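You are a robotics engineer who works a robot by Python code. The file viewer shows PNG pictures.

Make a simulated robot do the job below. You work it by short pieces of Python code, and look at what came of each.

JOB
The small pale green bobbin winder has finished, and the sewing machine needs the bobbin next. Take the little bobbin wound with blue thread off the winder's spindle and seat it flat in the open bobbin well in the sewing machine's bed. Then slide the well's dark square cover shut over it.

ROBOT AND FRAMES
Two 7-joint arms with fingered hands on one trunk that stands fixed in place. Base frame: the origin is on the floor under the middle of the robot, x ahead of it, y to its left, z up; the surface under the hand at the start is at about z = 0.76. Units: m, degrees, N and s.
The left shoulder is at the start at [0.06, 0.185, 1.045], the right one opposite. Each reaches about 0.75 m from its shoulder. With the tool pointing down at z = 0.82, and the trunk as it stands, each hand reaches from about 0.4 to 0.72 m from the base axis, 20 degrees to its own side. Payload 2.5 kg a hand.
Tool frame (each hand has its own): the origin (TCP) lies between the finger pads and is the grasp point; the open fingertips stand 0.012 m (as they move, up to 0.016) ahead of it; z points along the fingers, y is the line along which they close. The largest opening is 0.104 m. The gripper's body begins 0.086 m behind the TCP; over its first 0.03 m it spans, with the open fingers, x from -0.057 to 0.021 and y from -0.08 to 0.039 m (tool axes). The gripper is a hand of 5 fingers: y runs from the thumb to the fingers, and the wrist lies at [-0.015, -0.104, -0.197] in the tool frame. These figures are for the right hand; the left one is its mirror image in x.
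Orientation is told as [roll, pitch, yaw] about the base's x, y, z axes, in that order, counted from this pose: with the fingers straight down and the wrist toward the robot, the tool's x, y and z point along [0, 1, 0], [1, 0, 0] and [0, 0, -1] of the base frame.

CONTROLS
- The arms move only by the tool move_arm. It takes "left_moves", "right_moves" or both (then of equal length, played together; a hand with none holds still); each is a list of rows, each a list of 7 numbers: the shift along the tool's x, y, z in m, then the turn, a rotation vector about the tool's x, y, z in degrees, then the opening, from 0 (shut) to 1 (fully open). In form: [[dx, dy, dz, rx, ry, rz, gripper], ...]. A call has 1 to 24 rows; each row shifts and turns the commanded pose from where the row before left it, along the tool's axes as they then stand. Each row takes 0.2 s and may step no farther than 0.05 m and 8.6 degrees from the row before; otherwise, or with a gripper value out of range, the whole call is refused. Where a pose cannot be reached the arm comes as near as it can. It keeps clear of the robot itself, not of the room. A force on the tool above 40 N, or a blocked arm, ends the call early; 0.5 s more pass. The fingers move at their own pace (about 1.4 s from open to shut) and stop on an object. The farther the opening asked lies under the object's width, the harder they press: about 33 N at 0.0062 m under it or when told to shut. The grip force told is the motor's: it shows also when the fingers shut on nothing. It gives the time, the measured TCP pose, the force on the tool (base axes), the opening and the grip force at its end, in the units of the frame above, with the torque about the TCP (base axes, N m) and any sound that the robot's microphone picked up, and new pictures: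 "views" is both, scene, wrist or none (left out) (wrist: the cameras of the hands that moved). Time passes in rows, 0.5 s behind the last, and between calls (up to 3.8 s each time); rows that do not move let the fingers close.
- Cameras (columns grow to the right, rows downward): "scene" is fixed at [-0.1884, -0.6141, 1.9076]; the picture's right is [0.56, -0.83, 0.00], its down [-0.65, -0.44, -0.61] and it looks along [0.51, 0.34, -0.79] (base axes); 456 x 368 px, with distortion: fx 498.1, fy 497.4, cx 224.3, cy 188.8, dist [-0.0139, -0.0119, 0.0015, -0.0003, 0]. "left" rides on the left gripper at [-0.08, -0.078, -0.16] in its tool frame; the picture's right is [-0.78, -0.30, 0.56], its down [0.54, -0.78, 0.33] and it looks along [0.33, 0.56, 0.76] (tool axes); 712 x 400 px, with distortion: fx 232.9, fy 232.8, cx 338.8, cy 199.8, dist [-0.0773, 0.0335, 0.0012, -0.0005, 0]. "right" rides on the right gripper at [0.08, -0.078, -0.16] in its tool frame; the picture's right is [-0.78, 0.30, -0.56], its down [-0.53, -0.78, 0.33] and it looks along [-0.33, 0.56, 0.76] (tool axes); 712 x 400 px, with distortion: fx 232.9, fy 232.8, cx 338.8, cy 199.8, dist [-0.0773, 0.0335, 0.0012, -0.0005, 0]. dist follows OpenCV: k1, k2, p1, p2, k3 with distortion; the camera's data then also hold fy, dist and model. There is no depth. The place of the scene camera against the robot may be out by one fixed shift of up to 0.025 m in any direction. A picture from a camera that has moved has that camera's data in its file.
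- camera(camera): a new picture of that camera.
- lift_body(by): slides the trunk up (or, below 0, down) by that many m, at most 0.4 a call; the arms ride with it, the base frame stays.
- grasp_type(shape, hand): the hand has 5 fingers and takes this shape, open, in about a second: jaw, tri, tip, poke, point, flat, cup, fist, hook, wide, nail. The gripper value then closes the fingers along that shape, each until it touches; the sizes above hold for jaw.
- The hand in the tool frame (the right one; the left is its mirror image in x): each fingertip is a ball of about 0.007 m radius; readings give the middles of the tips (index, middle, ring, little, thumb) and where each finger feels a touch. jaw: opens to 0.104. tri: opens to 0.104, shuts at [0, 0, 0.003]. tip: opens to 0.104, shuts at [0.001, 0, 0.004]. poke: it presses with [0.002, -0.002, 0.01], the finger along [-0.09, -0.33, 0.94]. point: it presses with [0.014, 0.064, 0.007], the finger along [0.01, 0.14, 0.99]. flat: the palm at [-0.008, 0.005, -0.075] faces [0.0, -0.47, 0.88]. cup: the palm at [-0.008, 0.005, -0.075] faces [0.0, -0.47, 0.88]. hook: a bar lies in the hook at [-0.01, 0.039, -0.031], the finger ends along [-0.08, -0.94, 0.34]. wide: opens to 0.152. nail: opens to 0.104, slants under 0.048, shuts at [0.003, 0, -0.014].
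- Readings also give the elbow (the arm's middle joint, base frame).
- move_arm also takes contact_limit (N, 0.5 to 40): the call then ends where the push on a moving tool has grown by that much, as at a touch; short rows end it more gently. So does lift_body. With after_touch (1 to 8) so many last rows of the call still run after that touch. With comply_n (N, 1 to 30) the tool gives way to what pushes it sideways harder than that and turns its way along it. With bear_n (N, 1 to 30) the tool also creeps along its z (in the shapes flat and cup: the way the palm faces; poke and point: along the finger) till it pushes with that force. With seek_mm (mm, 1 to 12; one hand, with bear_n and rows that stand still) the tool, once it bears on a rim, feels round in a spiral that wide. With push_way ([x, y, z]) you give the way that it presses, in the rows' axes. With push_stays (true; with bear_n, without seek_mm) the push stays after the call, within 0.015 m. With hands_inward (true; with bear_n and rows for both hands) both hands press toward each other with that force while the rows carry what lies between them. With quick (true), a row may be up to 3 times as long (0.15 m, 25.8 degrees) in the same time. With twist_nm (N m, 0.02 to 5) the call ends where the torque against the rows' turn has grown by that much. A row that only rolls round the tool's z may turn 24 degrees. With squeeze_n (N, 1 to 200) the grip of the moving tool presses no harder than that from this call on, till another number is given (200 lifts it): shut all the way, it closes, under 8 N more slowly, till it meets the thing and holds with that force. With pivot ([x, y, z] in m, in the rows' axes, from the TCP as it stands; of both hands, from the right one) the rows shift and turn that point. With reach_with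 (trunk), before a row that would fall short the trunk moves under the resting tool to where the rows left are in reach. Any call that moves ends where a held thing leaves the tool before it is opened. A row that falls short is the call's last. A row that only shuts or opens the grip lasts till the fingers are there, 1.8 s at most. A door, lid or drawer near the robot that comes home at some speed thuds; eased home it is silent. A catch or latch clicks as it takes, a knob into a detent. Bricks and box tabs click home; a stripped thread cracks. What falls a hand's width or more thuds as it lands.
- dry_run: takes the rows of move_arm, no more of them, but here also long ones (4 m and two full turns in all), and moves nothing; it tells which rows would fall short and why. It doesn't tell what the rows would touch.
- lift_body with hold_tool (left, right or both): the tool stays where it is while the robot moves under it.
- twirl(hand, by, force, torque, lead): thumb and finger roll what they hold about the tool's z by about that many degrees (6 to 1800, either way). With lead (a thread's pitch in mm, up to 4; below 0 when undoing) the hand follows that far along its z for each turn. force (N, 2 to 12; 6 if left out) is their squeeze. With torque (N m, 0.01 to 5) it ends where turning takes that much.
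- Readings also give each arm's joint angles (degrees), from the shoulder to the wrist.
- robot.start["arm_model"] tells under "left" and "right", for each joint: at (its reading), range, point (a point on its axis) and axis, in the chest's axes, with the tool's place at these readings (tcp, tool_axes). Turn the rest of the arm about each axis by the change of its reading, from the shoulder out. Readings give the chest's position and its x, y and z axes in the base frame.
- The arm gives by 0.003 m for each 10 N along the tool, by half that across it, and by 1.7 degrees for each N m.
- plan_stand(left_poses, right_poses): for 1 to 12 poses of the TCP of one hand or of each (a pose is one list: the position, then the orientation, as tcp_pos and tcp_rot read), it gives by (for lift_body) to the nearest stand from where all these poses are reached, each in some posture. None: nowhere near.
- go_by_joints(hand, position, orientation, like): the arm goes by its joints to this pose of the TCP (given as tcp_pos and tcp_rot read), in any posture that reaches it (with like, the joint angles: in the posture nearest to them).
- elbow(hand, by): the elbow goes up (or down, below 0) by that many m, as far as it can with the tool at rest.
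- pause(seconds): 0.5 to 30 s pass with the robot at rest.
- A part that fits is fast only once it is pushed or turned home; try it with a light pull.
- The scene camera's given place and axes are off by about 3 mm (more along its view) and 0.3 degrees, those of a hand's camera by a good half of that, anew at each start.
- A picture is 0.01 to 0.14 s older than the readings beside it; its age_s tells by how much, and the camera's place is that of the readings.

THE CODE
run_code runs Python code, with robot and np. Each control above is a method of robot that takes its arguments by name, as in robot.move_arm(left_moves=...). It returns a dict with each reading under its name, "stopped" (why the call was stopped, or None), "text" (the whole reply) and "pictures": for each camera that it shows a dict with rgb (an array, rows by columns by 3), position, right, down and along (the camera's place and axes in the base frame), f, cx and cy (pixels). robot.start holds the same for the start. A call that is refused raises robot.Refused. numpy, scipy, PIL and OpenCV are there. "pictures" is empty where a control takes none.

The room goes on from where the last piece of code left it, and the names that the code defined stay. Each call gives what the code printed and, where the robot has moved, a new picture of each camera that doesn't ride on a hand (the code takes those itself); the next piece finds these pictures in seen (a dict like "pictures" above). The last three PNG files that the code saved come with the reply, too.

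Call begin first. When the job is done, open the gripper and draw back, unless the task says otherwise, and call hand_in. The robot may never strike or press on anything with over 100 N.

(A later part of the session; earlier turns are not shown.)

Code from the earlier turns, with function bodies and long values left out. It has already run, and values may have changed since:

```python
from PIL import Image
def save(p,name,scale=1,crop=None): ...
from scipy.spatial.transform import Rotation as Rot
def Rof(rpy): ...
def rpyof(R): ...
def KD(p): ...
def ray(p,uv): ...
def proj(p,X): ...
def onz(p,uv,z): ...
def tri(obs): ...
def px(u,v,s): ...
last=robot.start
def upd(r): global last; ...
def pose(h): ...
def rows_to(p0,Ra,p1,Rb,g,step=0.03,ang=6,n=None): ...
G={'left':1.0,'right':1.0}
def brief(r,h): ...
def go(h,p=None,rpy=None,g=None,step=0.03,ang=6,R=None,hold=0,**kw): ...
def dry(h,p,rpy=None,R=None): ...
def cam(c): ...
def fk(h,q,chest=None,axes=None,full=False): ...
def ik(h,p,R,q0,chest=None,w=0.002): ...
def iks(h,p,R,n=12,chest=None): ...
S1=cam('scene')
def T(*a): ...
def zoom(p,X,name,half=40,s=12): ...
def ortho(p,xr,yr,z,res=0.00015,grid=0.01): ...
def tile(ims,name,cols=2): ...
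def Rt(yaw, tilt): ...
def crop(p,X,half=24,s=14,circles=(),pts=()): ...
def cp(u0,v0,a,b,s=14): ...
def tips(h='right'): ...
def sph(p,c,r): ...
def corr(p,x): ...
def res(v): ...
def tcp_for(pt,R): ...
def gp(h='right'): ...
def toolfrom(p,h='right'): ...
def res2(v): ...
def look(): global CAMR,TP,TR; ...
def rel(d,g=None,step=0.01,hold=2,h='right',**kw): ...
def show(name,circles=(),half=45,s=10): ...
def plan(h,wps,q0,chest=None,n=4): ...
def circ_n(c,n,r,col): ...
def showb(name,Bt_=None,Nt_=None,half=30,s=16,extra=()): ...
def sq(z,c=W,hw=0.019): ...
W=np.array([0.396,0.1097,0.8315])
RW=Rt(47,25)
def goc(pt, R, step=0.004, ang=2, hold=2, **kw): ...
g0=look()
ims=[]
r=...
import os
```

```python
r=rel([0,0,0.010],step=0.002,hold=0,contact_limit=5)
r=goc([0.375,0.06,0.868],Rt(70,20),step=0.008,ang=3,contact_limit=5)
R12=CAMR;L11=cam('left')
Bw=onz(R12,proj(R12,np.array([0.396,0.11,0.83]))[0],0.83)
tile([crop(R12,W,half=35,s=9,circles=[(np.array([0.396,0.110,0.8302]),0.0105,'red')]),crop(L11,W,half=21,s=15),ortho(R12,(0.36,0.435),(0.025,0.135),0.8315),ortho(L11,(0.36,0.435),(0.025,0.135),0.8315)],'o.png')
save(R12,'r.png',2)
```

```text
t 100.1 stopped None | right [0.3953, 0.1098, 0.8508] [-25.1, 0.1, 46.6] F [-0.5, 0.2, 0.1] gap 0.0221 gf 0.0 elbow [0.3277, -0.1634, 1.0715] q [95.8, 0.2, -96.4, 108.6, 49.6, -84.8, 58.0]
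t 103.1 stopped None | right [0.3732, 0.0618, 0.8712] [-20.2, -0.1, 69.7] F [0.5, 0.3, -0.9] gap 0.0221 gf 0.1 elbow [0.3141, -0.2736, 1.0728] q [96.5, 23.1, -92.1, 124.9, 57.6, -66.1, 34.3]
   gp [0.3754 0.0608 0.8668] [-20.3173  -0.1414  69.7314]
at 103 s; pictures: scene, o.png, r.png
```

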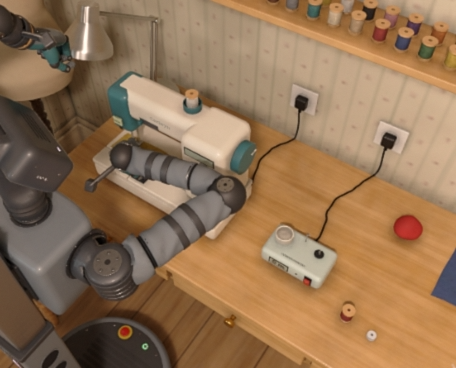

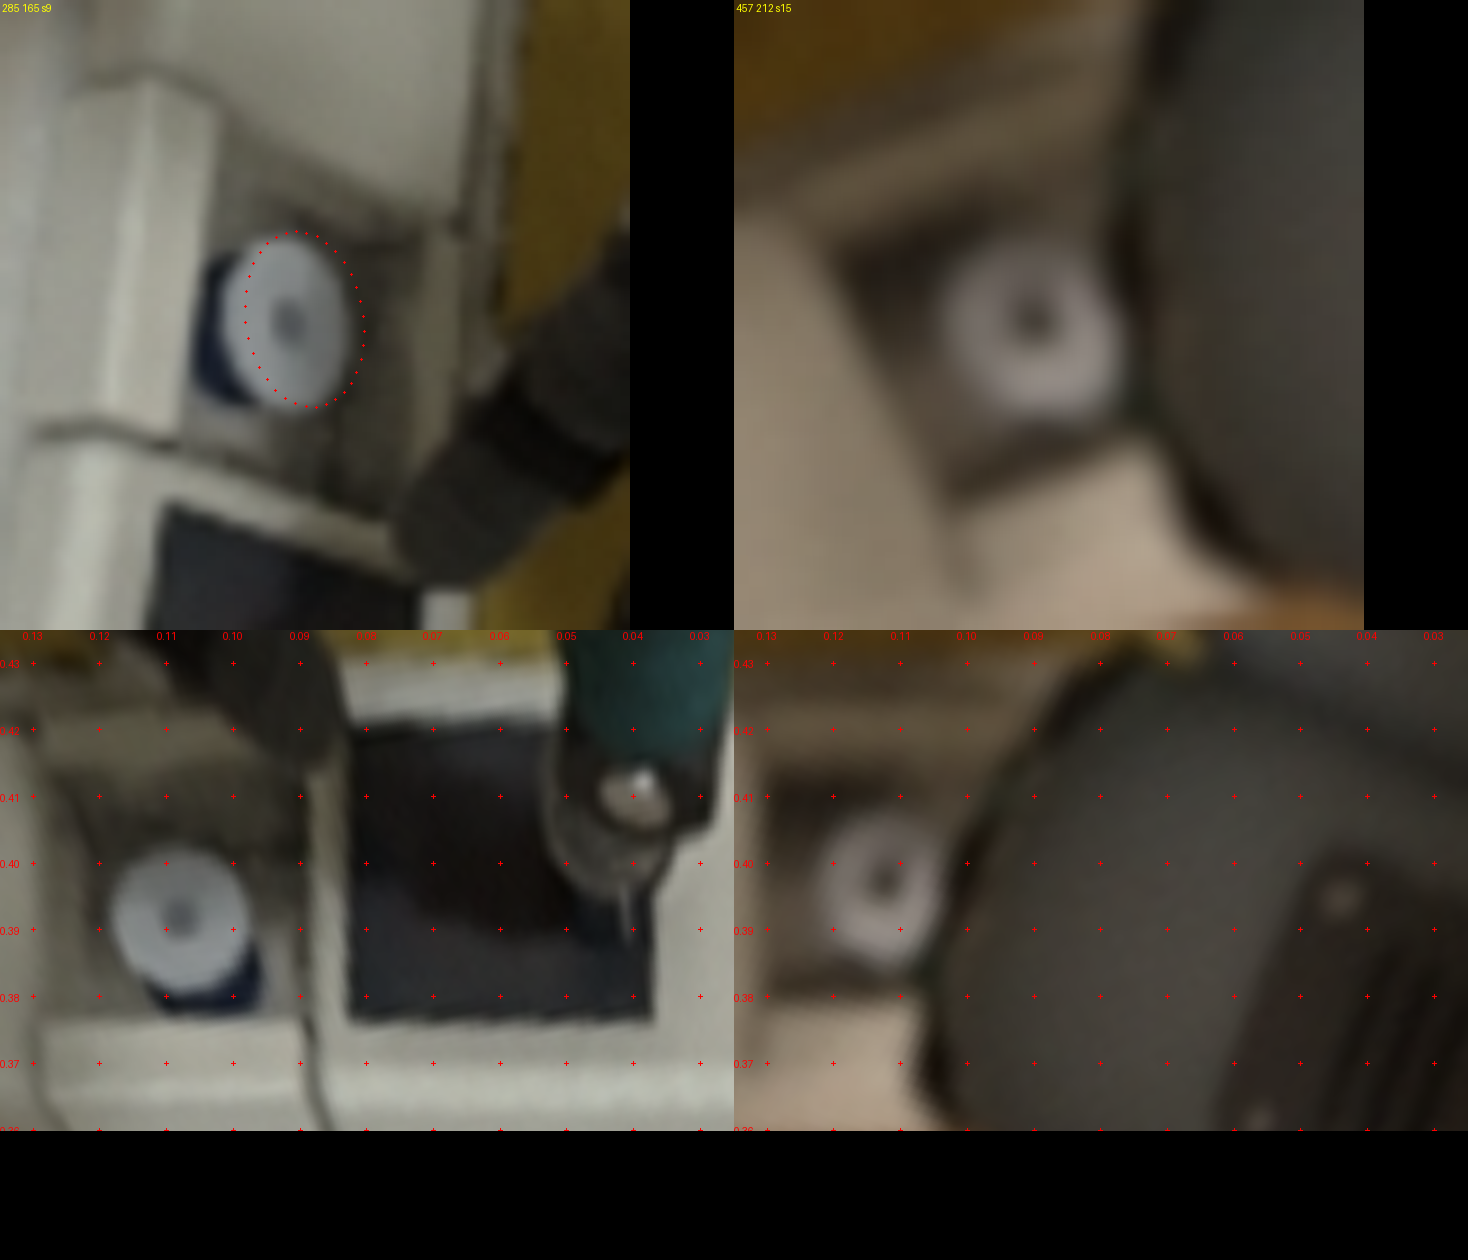

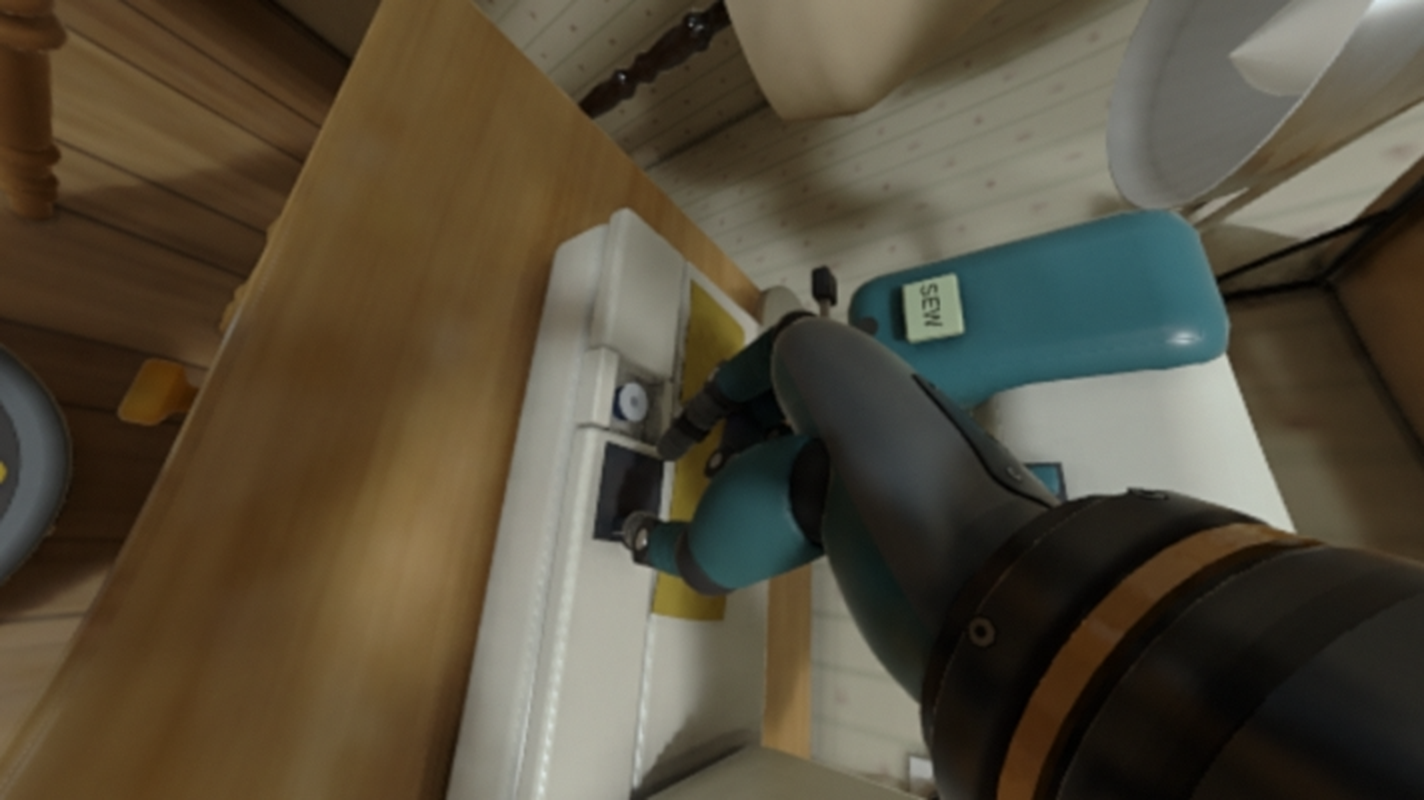

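```python
RC=Rt(72,25)
G['right']=0.0
r=goc([0.385,0.02,0.862],RC,step=0.008,ang=3,contact_limit=5)
R13=CAMR;L12=cam('left')
tile([ortho(R13,(0.36,0.435),(0.025,0.135),0.8315),ortho(L12,(0.36,0.435),(0.025,0.135),0.8315)],'o.png')
r=goc([0.3945,0.017,0.847],RC,step=0.004,ang=3,contact_limit=3)
r=rel([0,0,-0.010],step=0.001,contact_limit=1.5,hold=0);print(look())
for t in r['right_touch']:
    if t is not None: print(TP+TR@np.array(t))
crop(CAMR,TP+[0,0.03,0],half=70,s=7).save('o1.png')
```

```text
t 105.4 stopped None | right [0.3832, 0.0195, 0.8663] [-24.6, 0.1, 72.4] F [-0.1, -0.4, -0.1] gap 0.0001 gf 7.1 elbow [0.2977, -0.3169, 1.0729] q [96.6, 32.6, -95.0, 130.5, 54.2, -62.5, 28.2]
   gp [0.3846 0.02   0.8619] [-24.5964   0.0475  72.4133]
t 107.0 stopped None | right [0.3938, 0.0183, 0.8514] [-25.1, 0.1, 71.8] F [0.9, 1.0, 0.8] gap 0.0001 gf 7.1 elbow [0.2973, -0.314, 1.0618] q [94.2, 32.6, -96.7, 128.8, 50.5, -61.5, 27.8]
   gp [0.3956 0.0172 0.8472] [-25.1847   0.1543  71.875 ]
t 109.7 stopped stopped in row 11 (right hand): the force on the tool changed by as much as was asked; the commanded pose now lies on the row's line, as far along as the tool got | right [0.3919, 0.0175, 0.8449] [-25.1, 0.1, 71.8] F [-1.0, -1.1, 1.2] gap 0.0001 gf 7.1 elbow [0.2964, -0.3125, 1.06] q [93.1, 32.9, -97.2, 128.8, 49.0, -61.2, 28.0]
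[0.3948 0.016  0.8405]
Traceback (most recent call last):
  File "code38", line 9, in <module>
    for t in r['right_touch']:
             ~^^^^^^^^^^^^^^^
KeyError: 'right_touch'
at 110 s; pictures: scene, o.png
```

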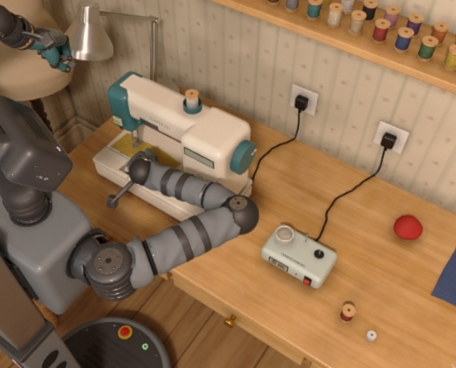

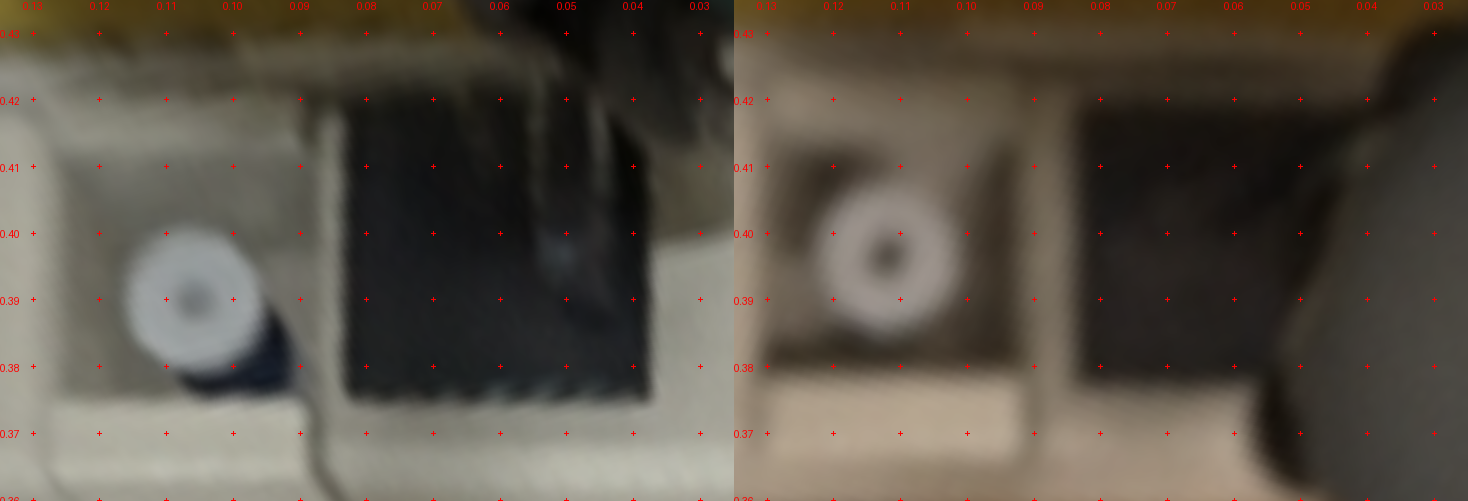

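```python
r=rel([0,0,0.002],hold=1);print(look())
r=rel([0,0.030,0],step=0.002,contact_limit=6,hold=2);print(look());print([l for l in r['text'].split('\n') if 'sound' in l or 'hear' in l])
L13=cam('left')
tile([ortho(CAMR,(0.36,0.435),(0.025,0.135),0.8315),ortho(L13,(0.36,0.435),(0.025,0.135),0.8315)],'o.png')
crop(CAMR,TP+[0,0.03,0],half=70,s=7).save('o1.png')
```

```text
t 110.1 stopped None | right [0.3937, 0.0171, 0.8464] [-25.1, 0.2, 71.8] F [-0.1, 0.4, -0.4] gap 0.0001 gf 7.1 elbow [0.2994, -0.3166, 1.0589] q [93.4, 32.9, -97.1, 128.8, 49.5, -61.3, 27.9]
[0.3948 0.0162 0.8425]
t 113.7 stopped None | right [0.3932, 0.0465, 0.8464] [-25.1, 0.1, 71.8] F [-1.1, 0.0, 0.8] gap 0.0001 gf 7.0 elbow [0.3109, -0.2832, 1.0564] q [92.7, 25.8, -96.0, 125.3, 48.8, -63.9, 30.7]
[0.3933 0.0458 0.8419]
[]
at 114 s; pictures: scene, o.png, o1.png
```

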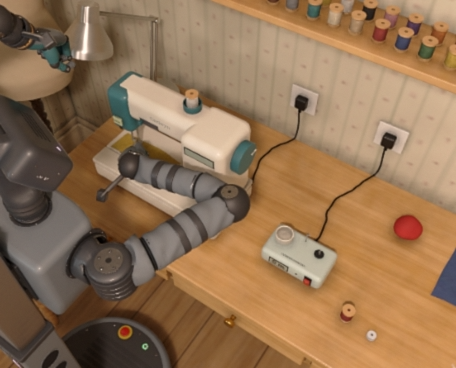

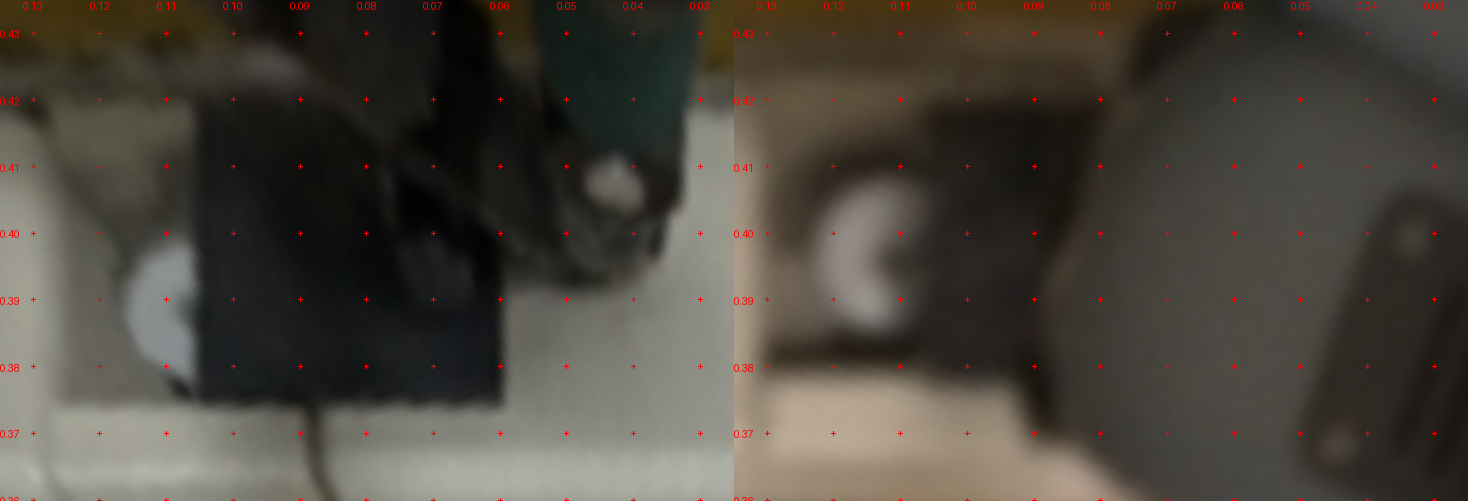

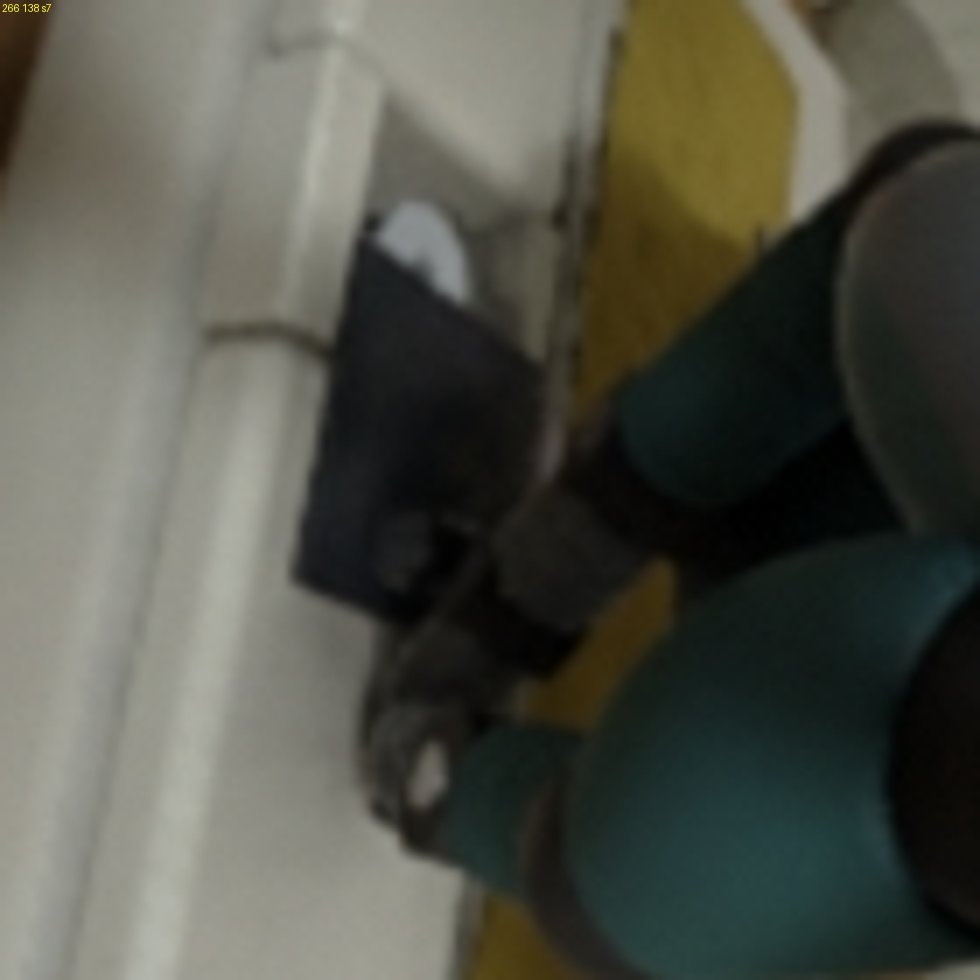

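```python
r=rel([0,0.018,0],step=0.002,contact_limit=5,hold=0);print(look())
if not r['stopped']:
    r=rel([0,0.016,0],step=0.001,contact_limit=4,hold=0);print(look())
print(r['text'])
L13=cam('left')
tile([ortho(CAMR,(0.36,0.435),(0.045,0.155),0.8315),ortho(L13,(0.36,0.435),(0.045,0.155),0.8315)],'o.png')
crop(CAMR,TP+[0,0.03,0],half=70,s=7).save('o1.png')
```

```text
t 115.9 stopped None | right [0.3912, 0.0661, 0.8482] [-25.1, 0.1, 71.8] F [0.4, -0.5, 0.1] gap 0.0001 gf 7.5 elbow [0.3183, -0.2638, 1.0555] q [92.4, 21.4, -95.5, 122.7, 48.6, -65.3, 32.0]
[0.3926 0.0645 0.8417]
t 119.0 stopped stopped in row 13 (right hand): the force on the tool changed by as much as was asked; the commanded pose now lies on the row's line, as far along as the tool got | right [0.3918, 0.0751, 0.8454] [-25.1, 0.1, 71.8] F [-0.7, -2.8, 2.0] gap 0.0001 gf 6.6 elbow [0.3186, -0.2531, 1.0552] q [92.0, 19.3, -95.4, 121.0, 48.3, -65.6, 32.2]
[0.3942 0.0735 0.8405]
t: 119.0
left_tcp_pos: [0.3515, 0.2089, 1.1482]
left_tcp_rot: [0.3, -0.3, 8.2]
left_force: [-0.2, -0.3, 1.3]
left_wrist_torque: [-0.02, -0.01, 0.0]
left_finger_gap: 0.0
left_grip_force: 0.1
left_shape: fist
left_fingertips: [[-0.0058, -0.0049, -0.0566], [0.0108, -0.0074, -0.0562], [0.0243, -0.009, -0.0619], [0.0372, -0.0088, -0.067], [-0.0195, 0.0182, -0.019]]
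left_joint angles: [144.8, 54.2, -85.0, 105.2, 102.4, -109.9, 59.0]
left_elbow: [0.1586, 0.3882, 1.1904]
right_tcp_pos: [0.3918, 0.0751, 0.8454]
right_tcp_rot: [-25.1, 0.1, 71.8]
right_force: [-0.7, -2.8, 2.0]
right_wrist_torque: [0.02, 0.02, 0.05]
right_finger_gap: 0.0001
right_grip_force: 6.6
right_shape: tip
right_fingertips: [[0.001, 0.0041, 0.0038], [-0.0085, -0.0019, -0.0578], [-0.025, -0.004, -0.0652], [-0.0374, -0.0053, -0.0715], [-0.0006, -0.0052, 0.0031]]
right_joint angles: [92.0, 19.3, -95.4, 121.0, 48.3, -65.6, 32.2]
right_elbow: [0.3186, -0.2531, 1.0552]
right joints allow a turn about the tool's z of: [100.0, -140.0]
trunk travel left (down, up): [-0.602, 0.248]
chest position: [0.0026, -0.0001, 1.048]
chest axes: [[1.0, 0.0, -0.0029], [0.0, 1.0, -0.0006], [0.0029, 0.0006, 1.0]]
stops so far: 2
stopped in row 13 (right hand): the force on the tool changed by as much as was asked; the commanded pose now lies on the row's line, as far along as the tool got
at 119 s; pictures: scene, o.png, o1.png
```

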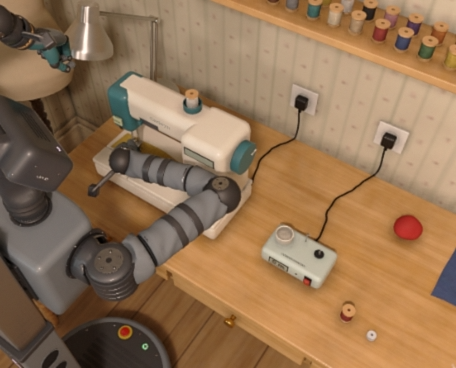

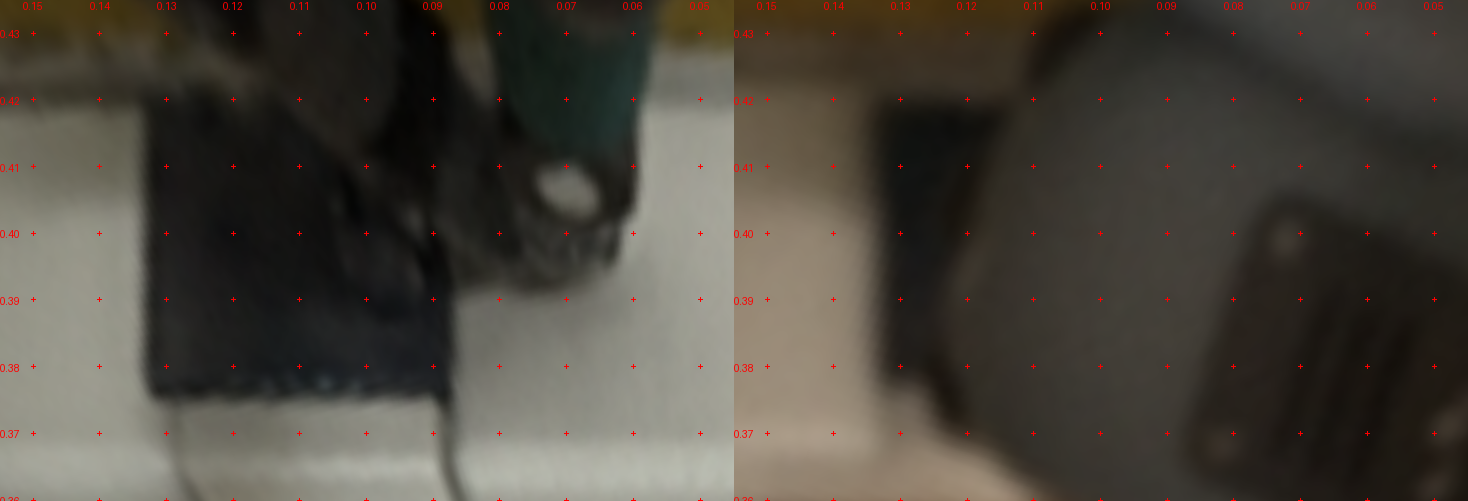

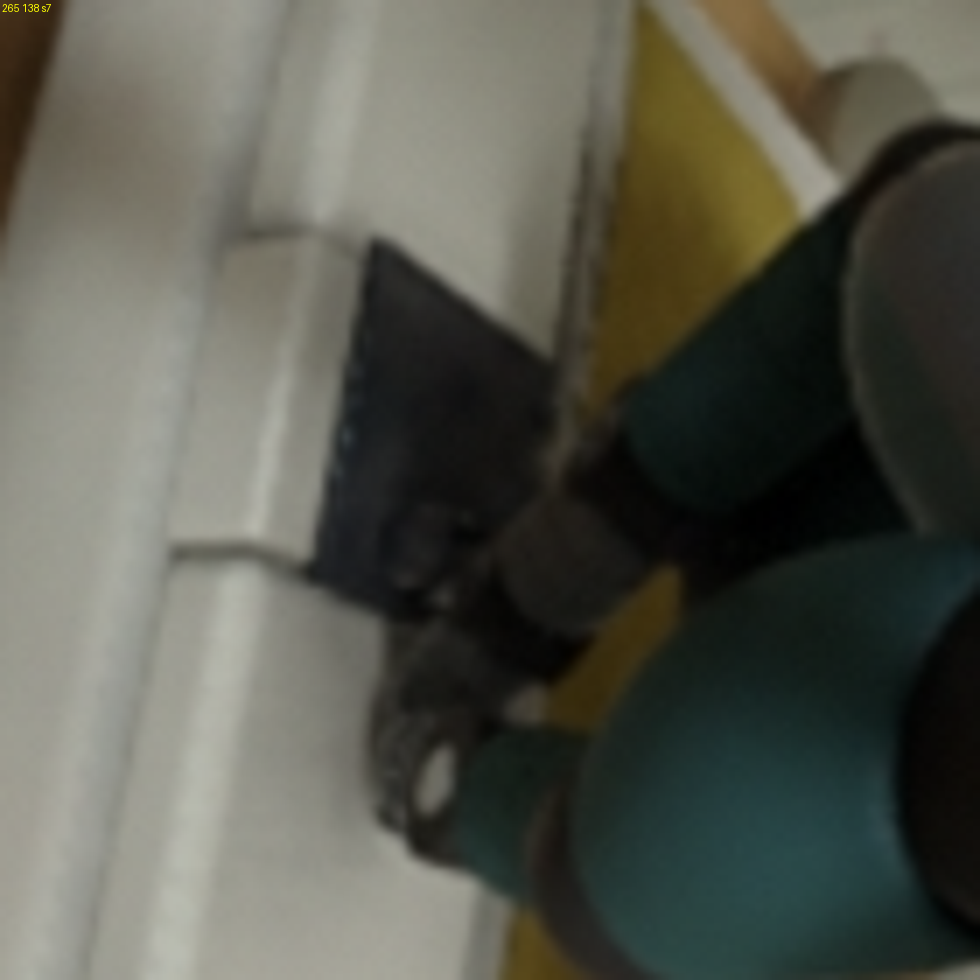

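```python
r=rel([0,-0.012,0.001],step=0.003,hold=0)
r=rel([-0.005,-0.005,0.025],step=0.006,hold=0)
r=goc([0.335,0.02,0.915],Rt(68,15),step=0.012,ang=3)
R14=CAMR;L14=cam('left')
tile([ortho(R14,(0.36,0.435),(0.045,0.155),0.8315),ortho(L14,(0.36,0.435),(0.045,0.155),0.8315)],'o.png')
save(R14,'r.png',2);save(L14,'l.png',2)
```

```text
t 120.5 stopped None | right [0.3918, 0.0651, 0.8473] [-25.1, 0.1, 71.8] F [-0.3, -0.1, 0.2] gap 0.0001 gf 6.7 elbow [0.3194, -0.2661, 1.0552] q [92.2, 21.9, -95.3, 123.0, 48.6, -65.3, 31.6]
t 121.8 stopped None | right [0.3851, 0.0587, 0.8726] [-25.1, 0.1, 71.8] F [0.0, 1.4, -0.4] gap 0.0001 gf 6.4 elbow [0.3146, -0.2737, 1.0718] q [95.3, 23.2, -92.3, 125.0, 53.5, -67.1, 30.8]
t 123.7 stopped None | right [0.3351, 0.0193, 0.9195] [-15.1, 0.1, 67.7] F [0.8, 0.3, -0.7] gap 0.0001 gf 7.1 elbow [0.2921, -0.3169, 1.0942] q [100.7, 33.1, -82.1, 134.0, 73.1, -70.6, 33.9]
   gp [0.3364 0.0197 0.9149] [-15.0745   0.0685  67.8098]
at 124 s; pictures: scene, o.png, r.png, l.png
```

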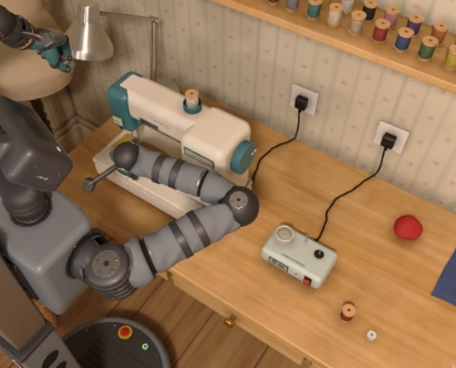

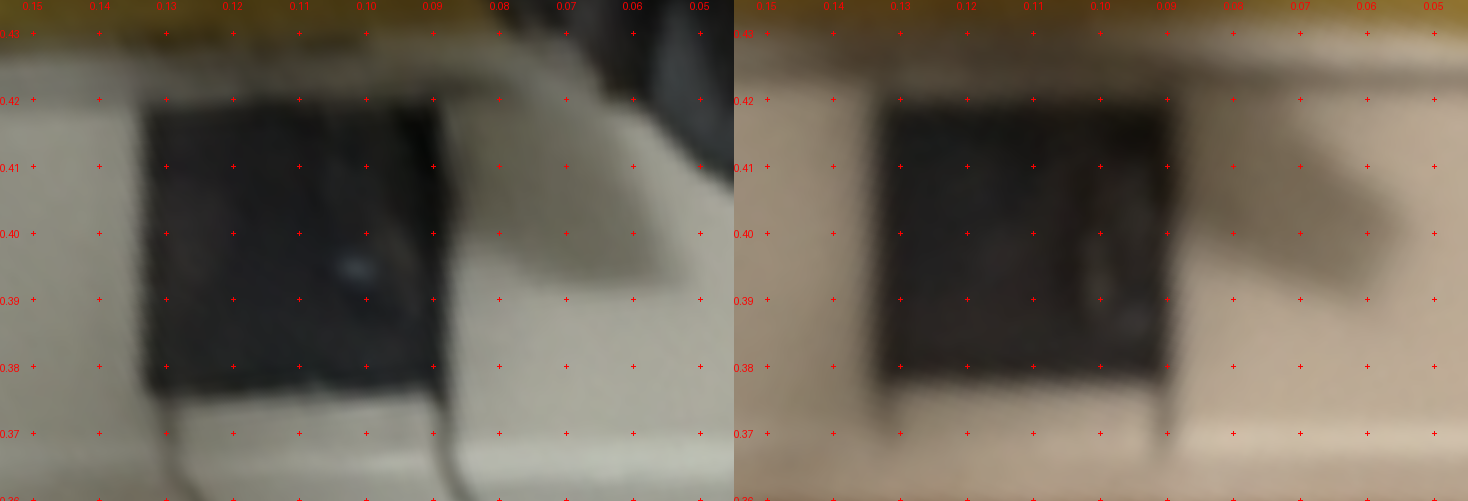

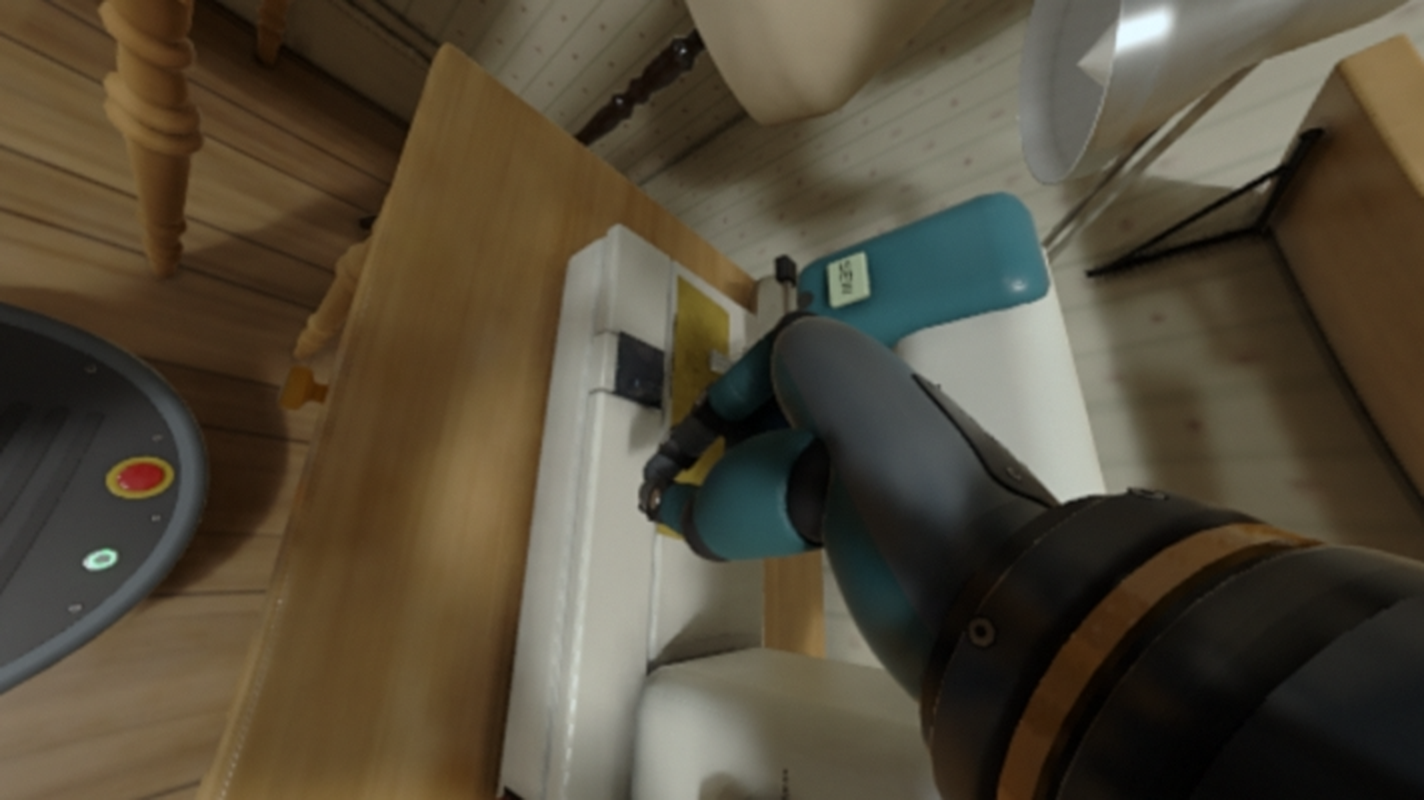

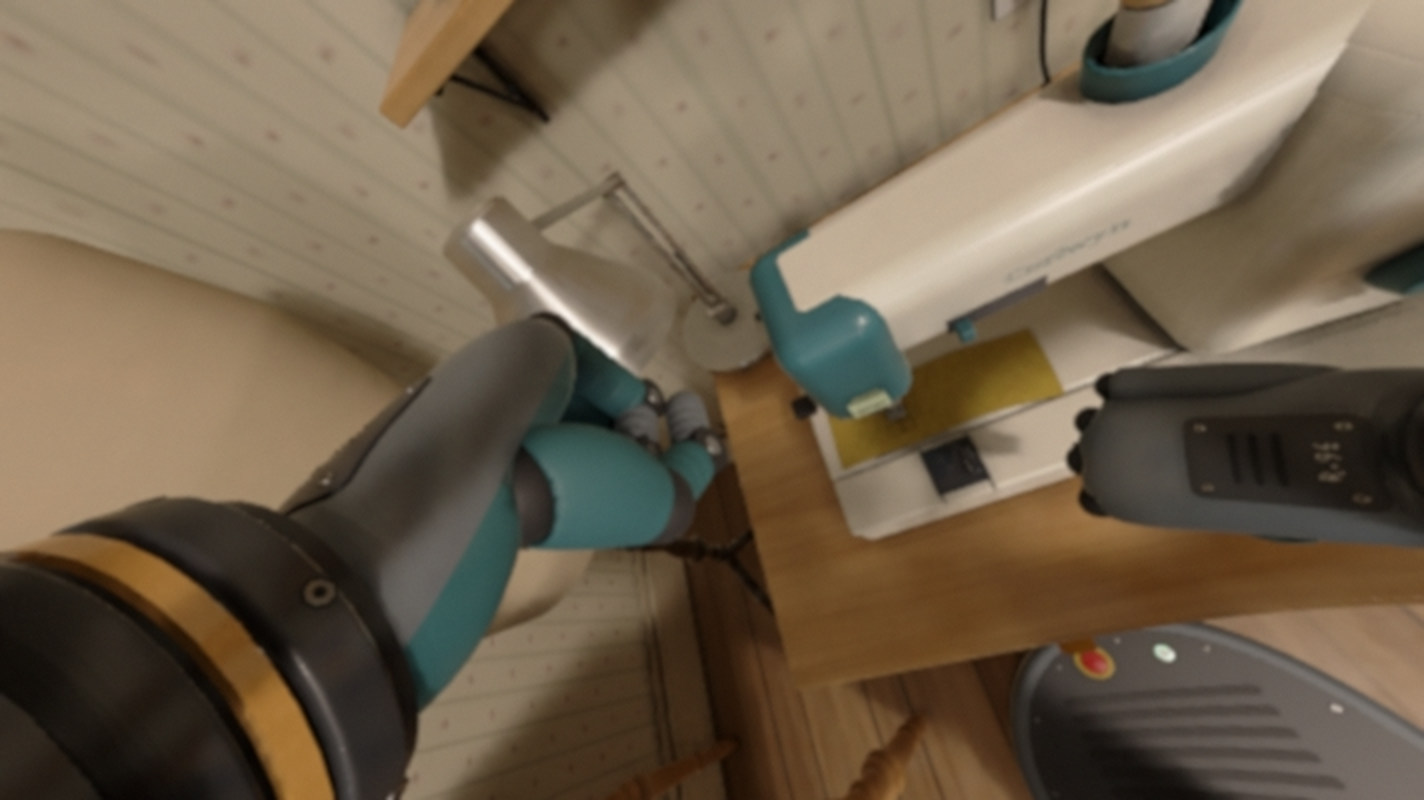

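```python
for p,R in (([0.315,-0.06,0.95],Rt(70,10)),([0.315,-0.15,0.96],Rt(70,10)),([0.315,-0.27,0.98],Rt(70,10))):
    r=go('right',p,R=R,step=0.012,ang=3)
    if r['stopped']: break
r=rel([0,0,0],g=1.0,hold=0)
RL=Rot.from_euler('x',30,degrees=True).as_matrix()@Rt(85,5)
dry('right',[0.31,-0.24,1.08],R=RL)
plan('right',[pose('right'),([0.31,-0.24,1.08],RL)],last['right_joint angles'])
```

```text
t 125.7 stopped None | right [0.3164, -0.0606, 0.9501] [-10.0, -0.5, 70.1] F [0.7, 0.8, 0.2] gap 0.0001 gf 7.2 elbow [0.2212, -0.3993, 1.0892] q [102.3, 56.2, -73.9, 138.2, 96.0, -67.8, 13.8]
t 127.9 stopped None | right [0.3138, -0.1491, 0.9636] [-9.9, 0.2, 70.1] F [0.5, 0.1, 0.3] gap 0.0001 gf 7.0 elbow [0.1375, -0.4439, 1.0643] q [99.6, 77.4, -67.8, 135.8, 111.1, -72.0, -10.1]
t 131.0 stopped None | right [0.3176, -0.2687, 0.9785] [-9.9, 0.2, 70.1] F [0.4, 0.7, 0.0] gap 0.0001 gf 6.7 elbow [0.0598, -0.4531, 1.0502] q [96.7, 94.1, -64.8, 120.2, 123.2, -82.9, -40.3]
t 136.2 stopped None | right [0.3176, -0.2686, 0.9786] [-9.9, 0.2, 70.1] F [-0.5, 1.0, 0.5] gap 0.0928 gf 0.1 elbow [0.0598, -0.4531, 1.0502] q [96.7, 94.2, -64.8, 120.2, 123.2, -82.9, -40.3]
every row is in reach
right fingertips at the last pose, as now bent (base frame): [[0.313, -0.19, 1.107], [0.312, -0.269, 1.119], [0.327, -0.277, 1.125], [0.339, -0.283, 1.131], [0.303, -0.291, 1.049]]
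[ 0.316 -0.261  1.004] [ 77.  93. -45. 114. 133. -83. -46.] e 0.00 el [ 0.06 -0.46  1.06] wr [ 0.27 -0.38  1.19] cam [ 0.19 -0.33  1.14]
[ 0.314 -0.254  1.029] [ 82.  92. -49. 108. 140. -85. -49.] e 0.00 el [ 0.07 -0.46  1.06] wr [ 0.28 -0.4   1.19] cam [ 0.2  -0.34  1.16]
[ 0.312 -0.247  1.055] [ 39.  85.  -1. 103. 144. -89. -47.] e 0.00 el [ 0.09 -0.45  1.04] wr [ 0.29 -0.42  1.2 ] cam [ 0.2  -0.36  1.17]
[ 0.31 -0.24  1.08] [ 47.  72.   1.  98. 142. -96. -39.] e 0.00 el [ 0.13 -0.44  1.01] wr [ 0.3  -0.43  1.2 ] cam [ 0.21 -0.38  1.18]
at 137 s; pictures: scene
```

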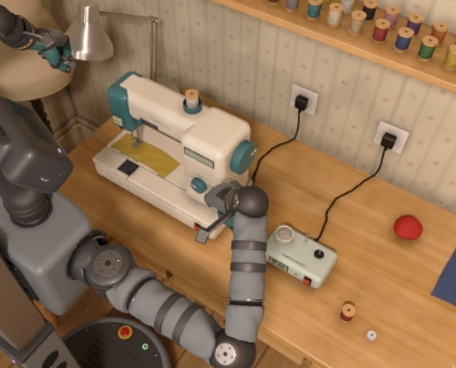

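```python
r=go('right',[0.31,-0.24,1.08],R=RL,step=0.012,ang=3,hold=2)
look();save(CAMR,'r.png',2)
print(proj(CAMR,np.array([0.06,0.46,1.05]))*2)
r=upd(robot.grasp_type(shape='jaw',hand='left'));brief(r,'left')
S3=cam('scene')
a=Image.fromarray(np.asarray(S1['rgb']).astype(np.uint8)).resize((912,736),Image.LANCZOS);b=Image.fromarray(np.asarray(S3['rgb']).astype(np.uint8)).resize((912,736),Image.LANCZOS)
tile([a,b],'s.png')
```

```text
t 141.8 stopped None | right [0.3094, -0.2421, 1.0811] [-2.3, -30.0, 84.4] F [0.5, -0.3, 0.3] gap 0.0928 gf 0.1 elbow [0.0835, -0.4563, 1.0567] q [96.4, 88.5, -62.4, 98.7, 156.1, -87.5, -54.1]
[[481.7924  80.7738]]
t 144.2 stopped None | left [0.3526, 0.2073, 1.1485] [0.4, -0.1, 8.1] F [0.5, 0.1, 0.5] gap 0.0919 gf 0.1 elbow [0.1604, 0.3918, 1.1922] q [144.8, 53.9, -85.0, 104.7, 102.3, -110.0, 58.7]
at 145 s; pictures: scene, r.png, s.png
```

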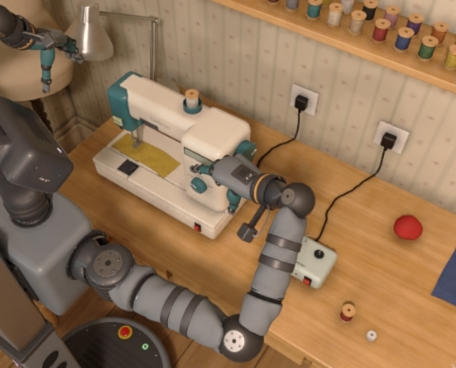

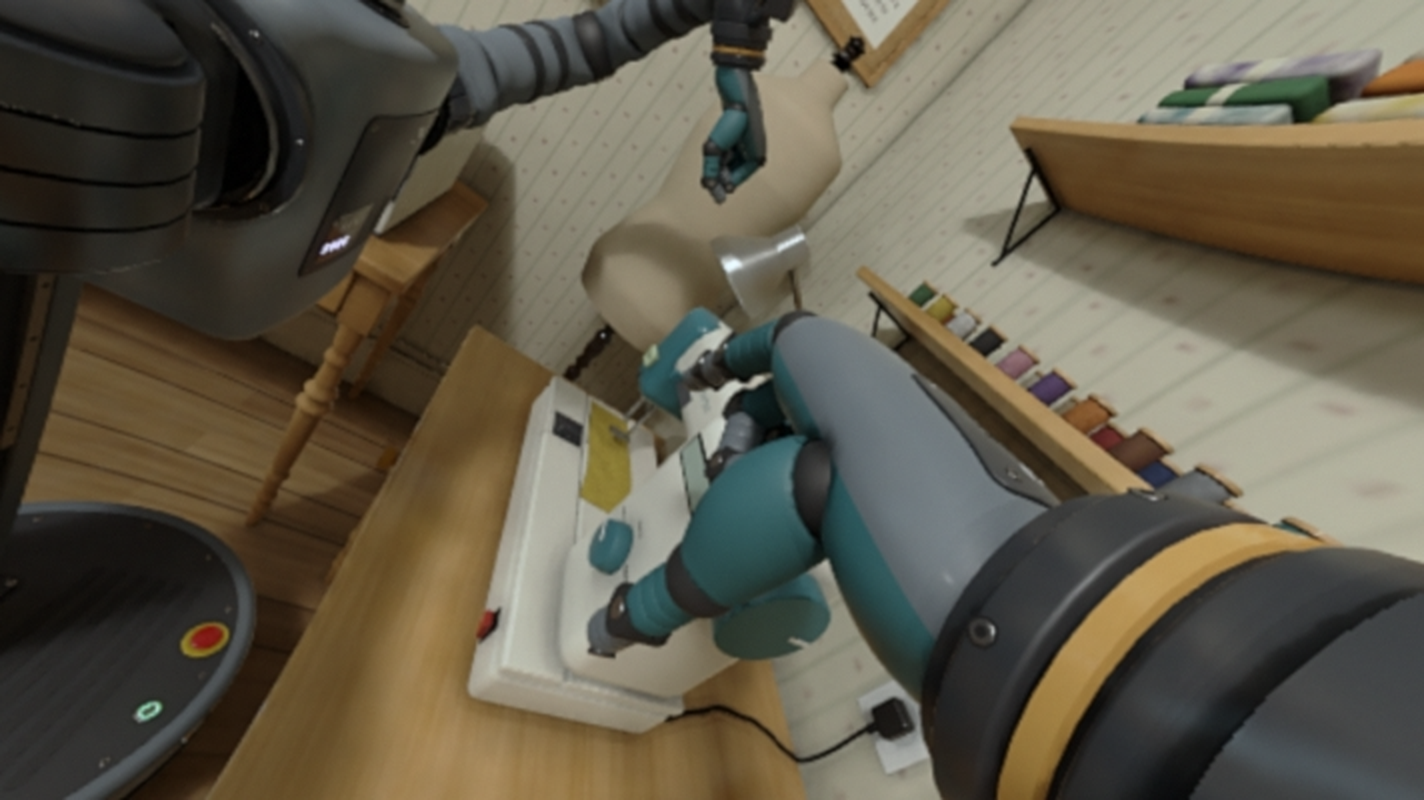

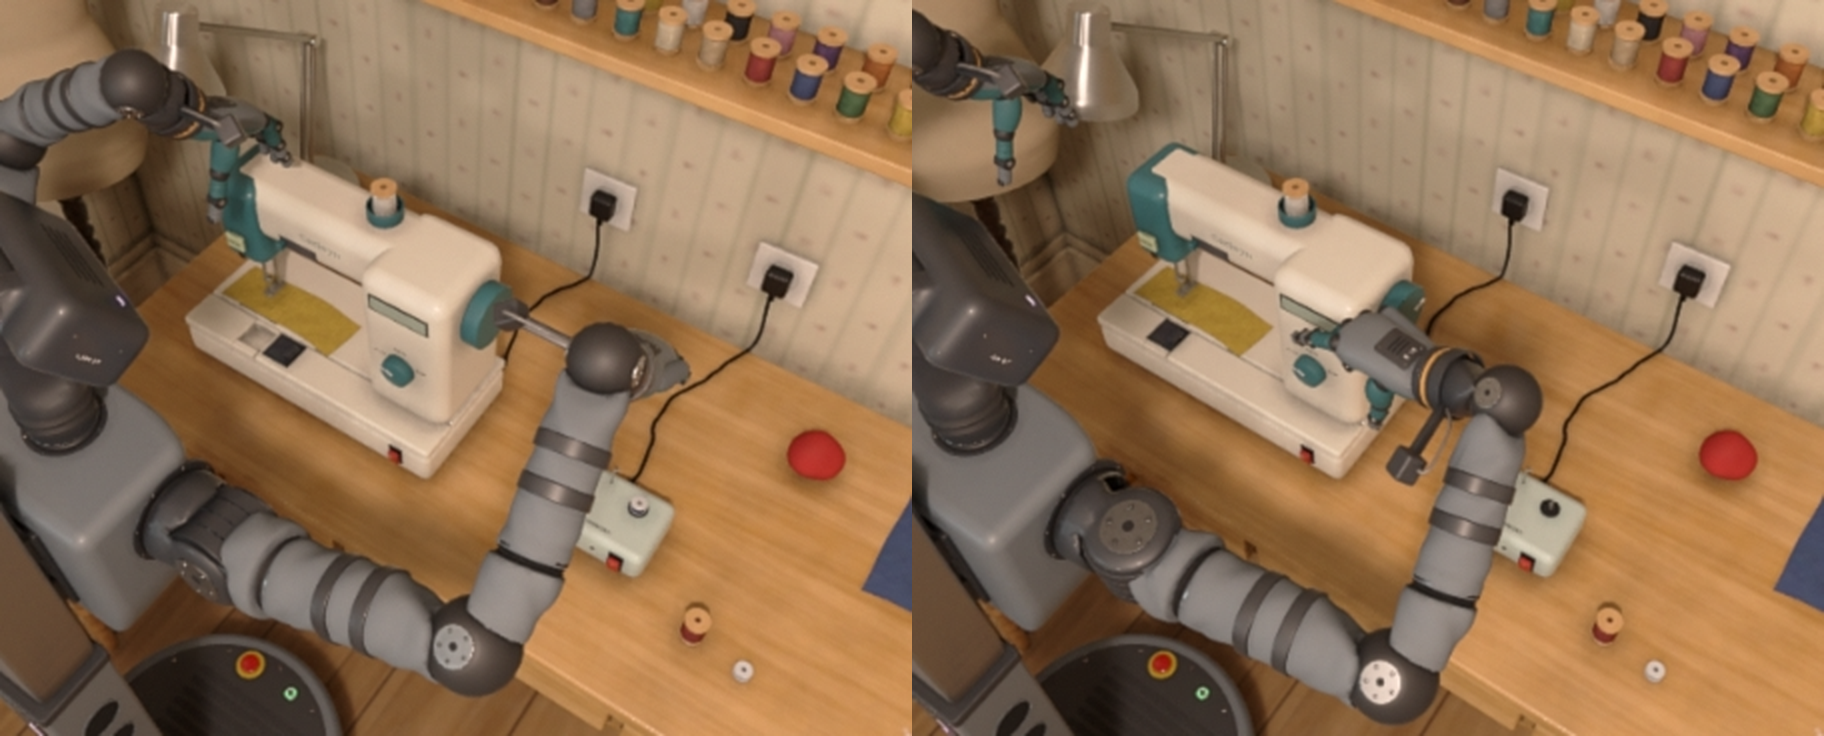

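Request:
hand_in()

```text
Handed in.
```

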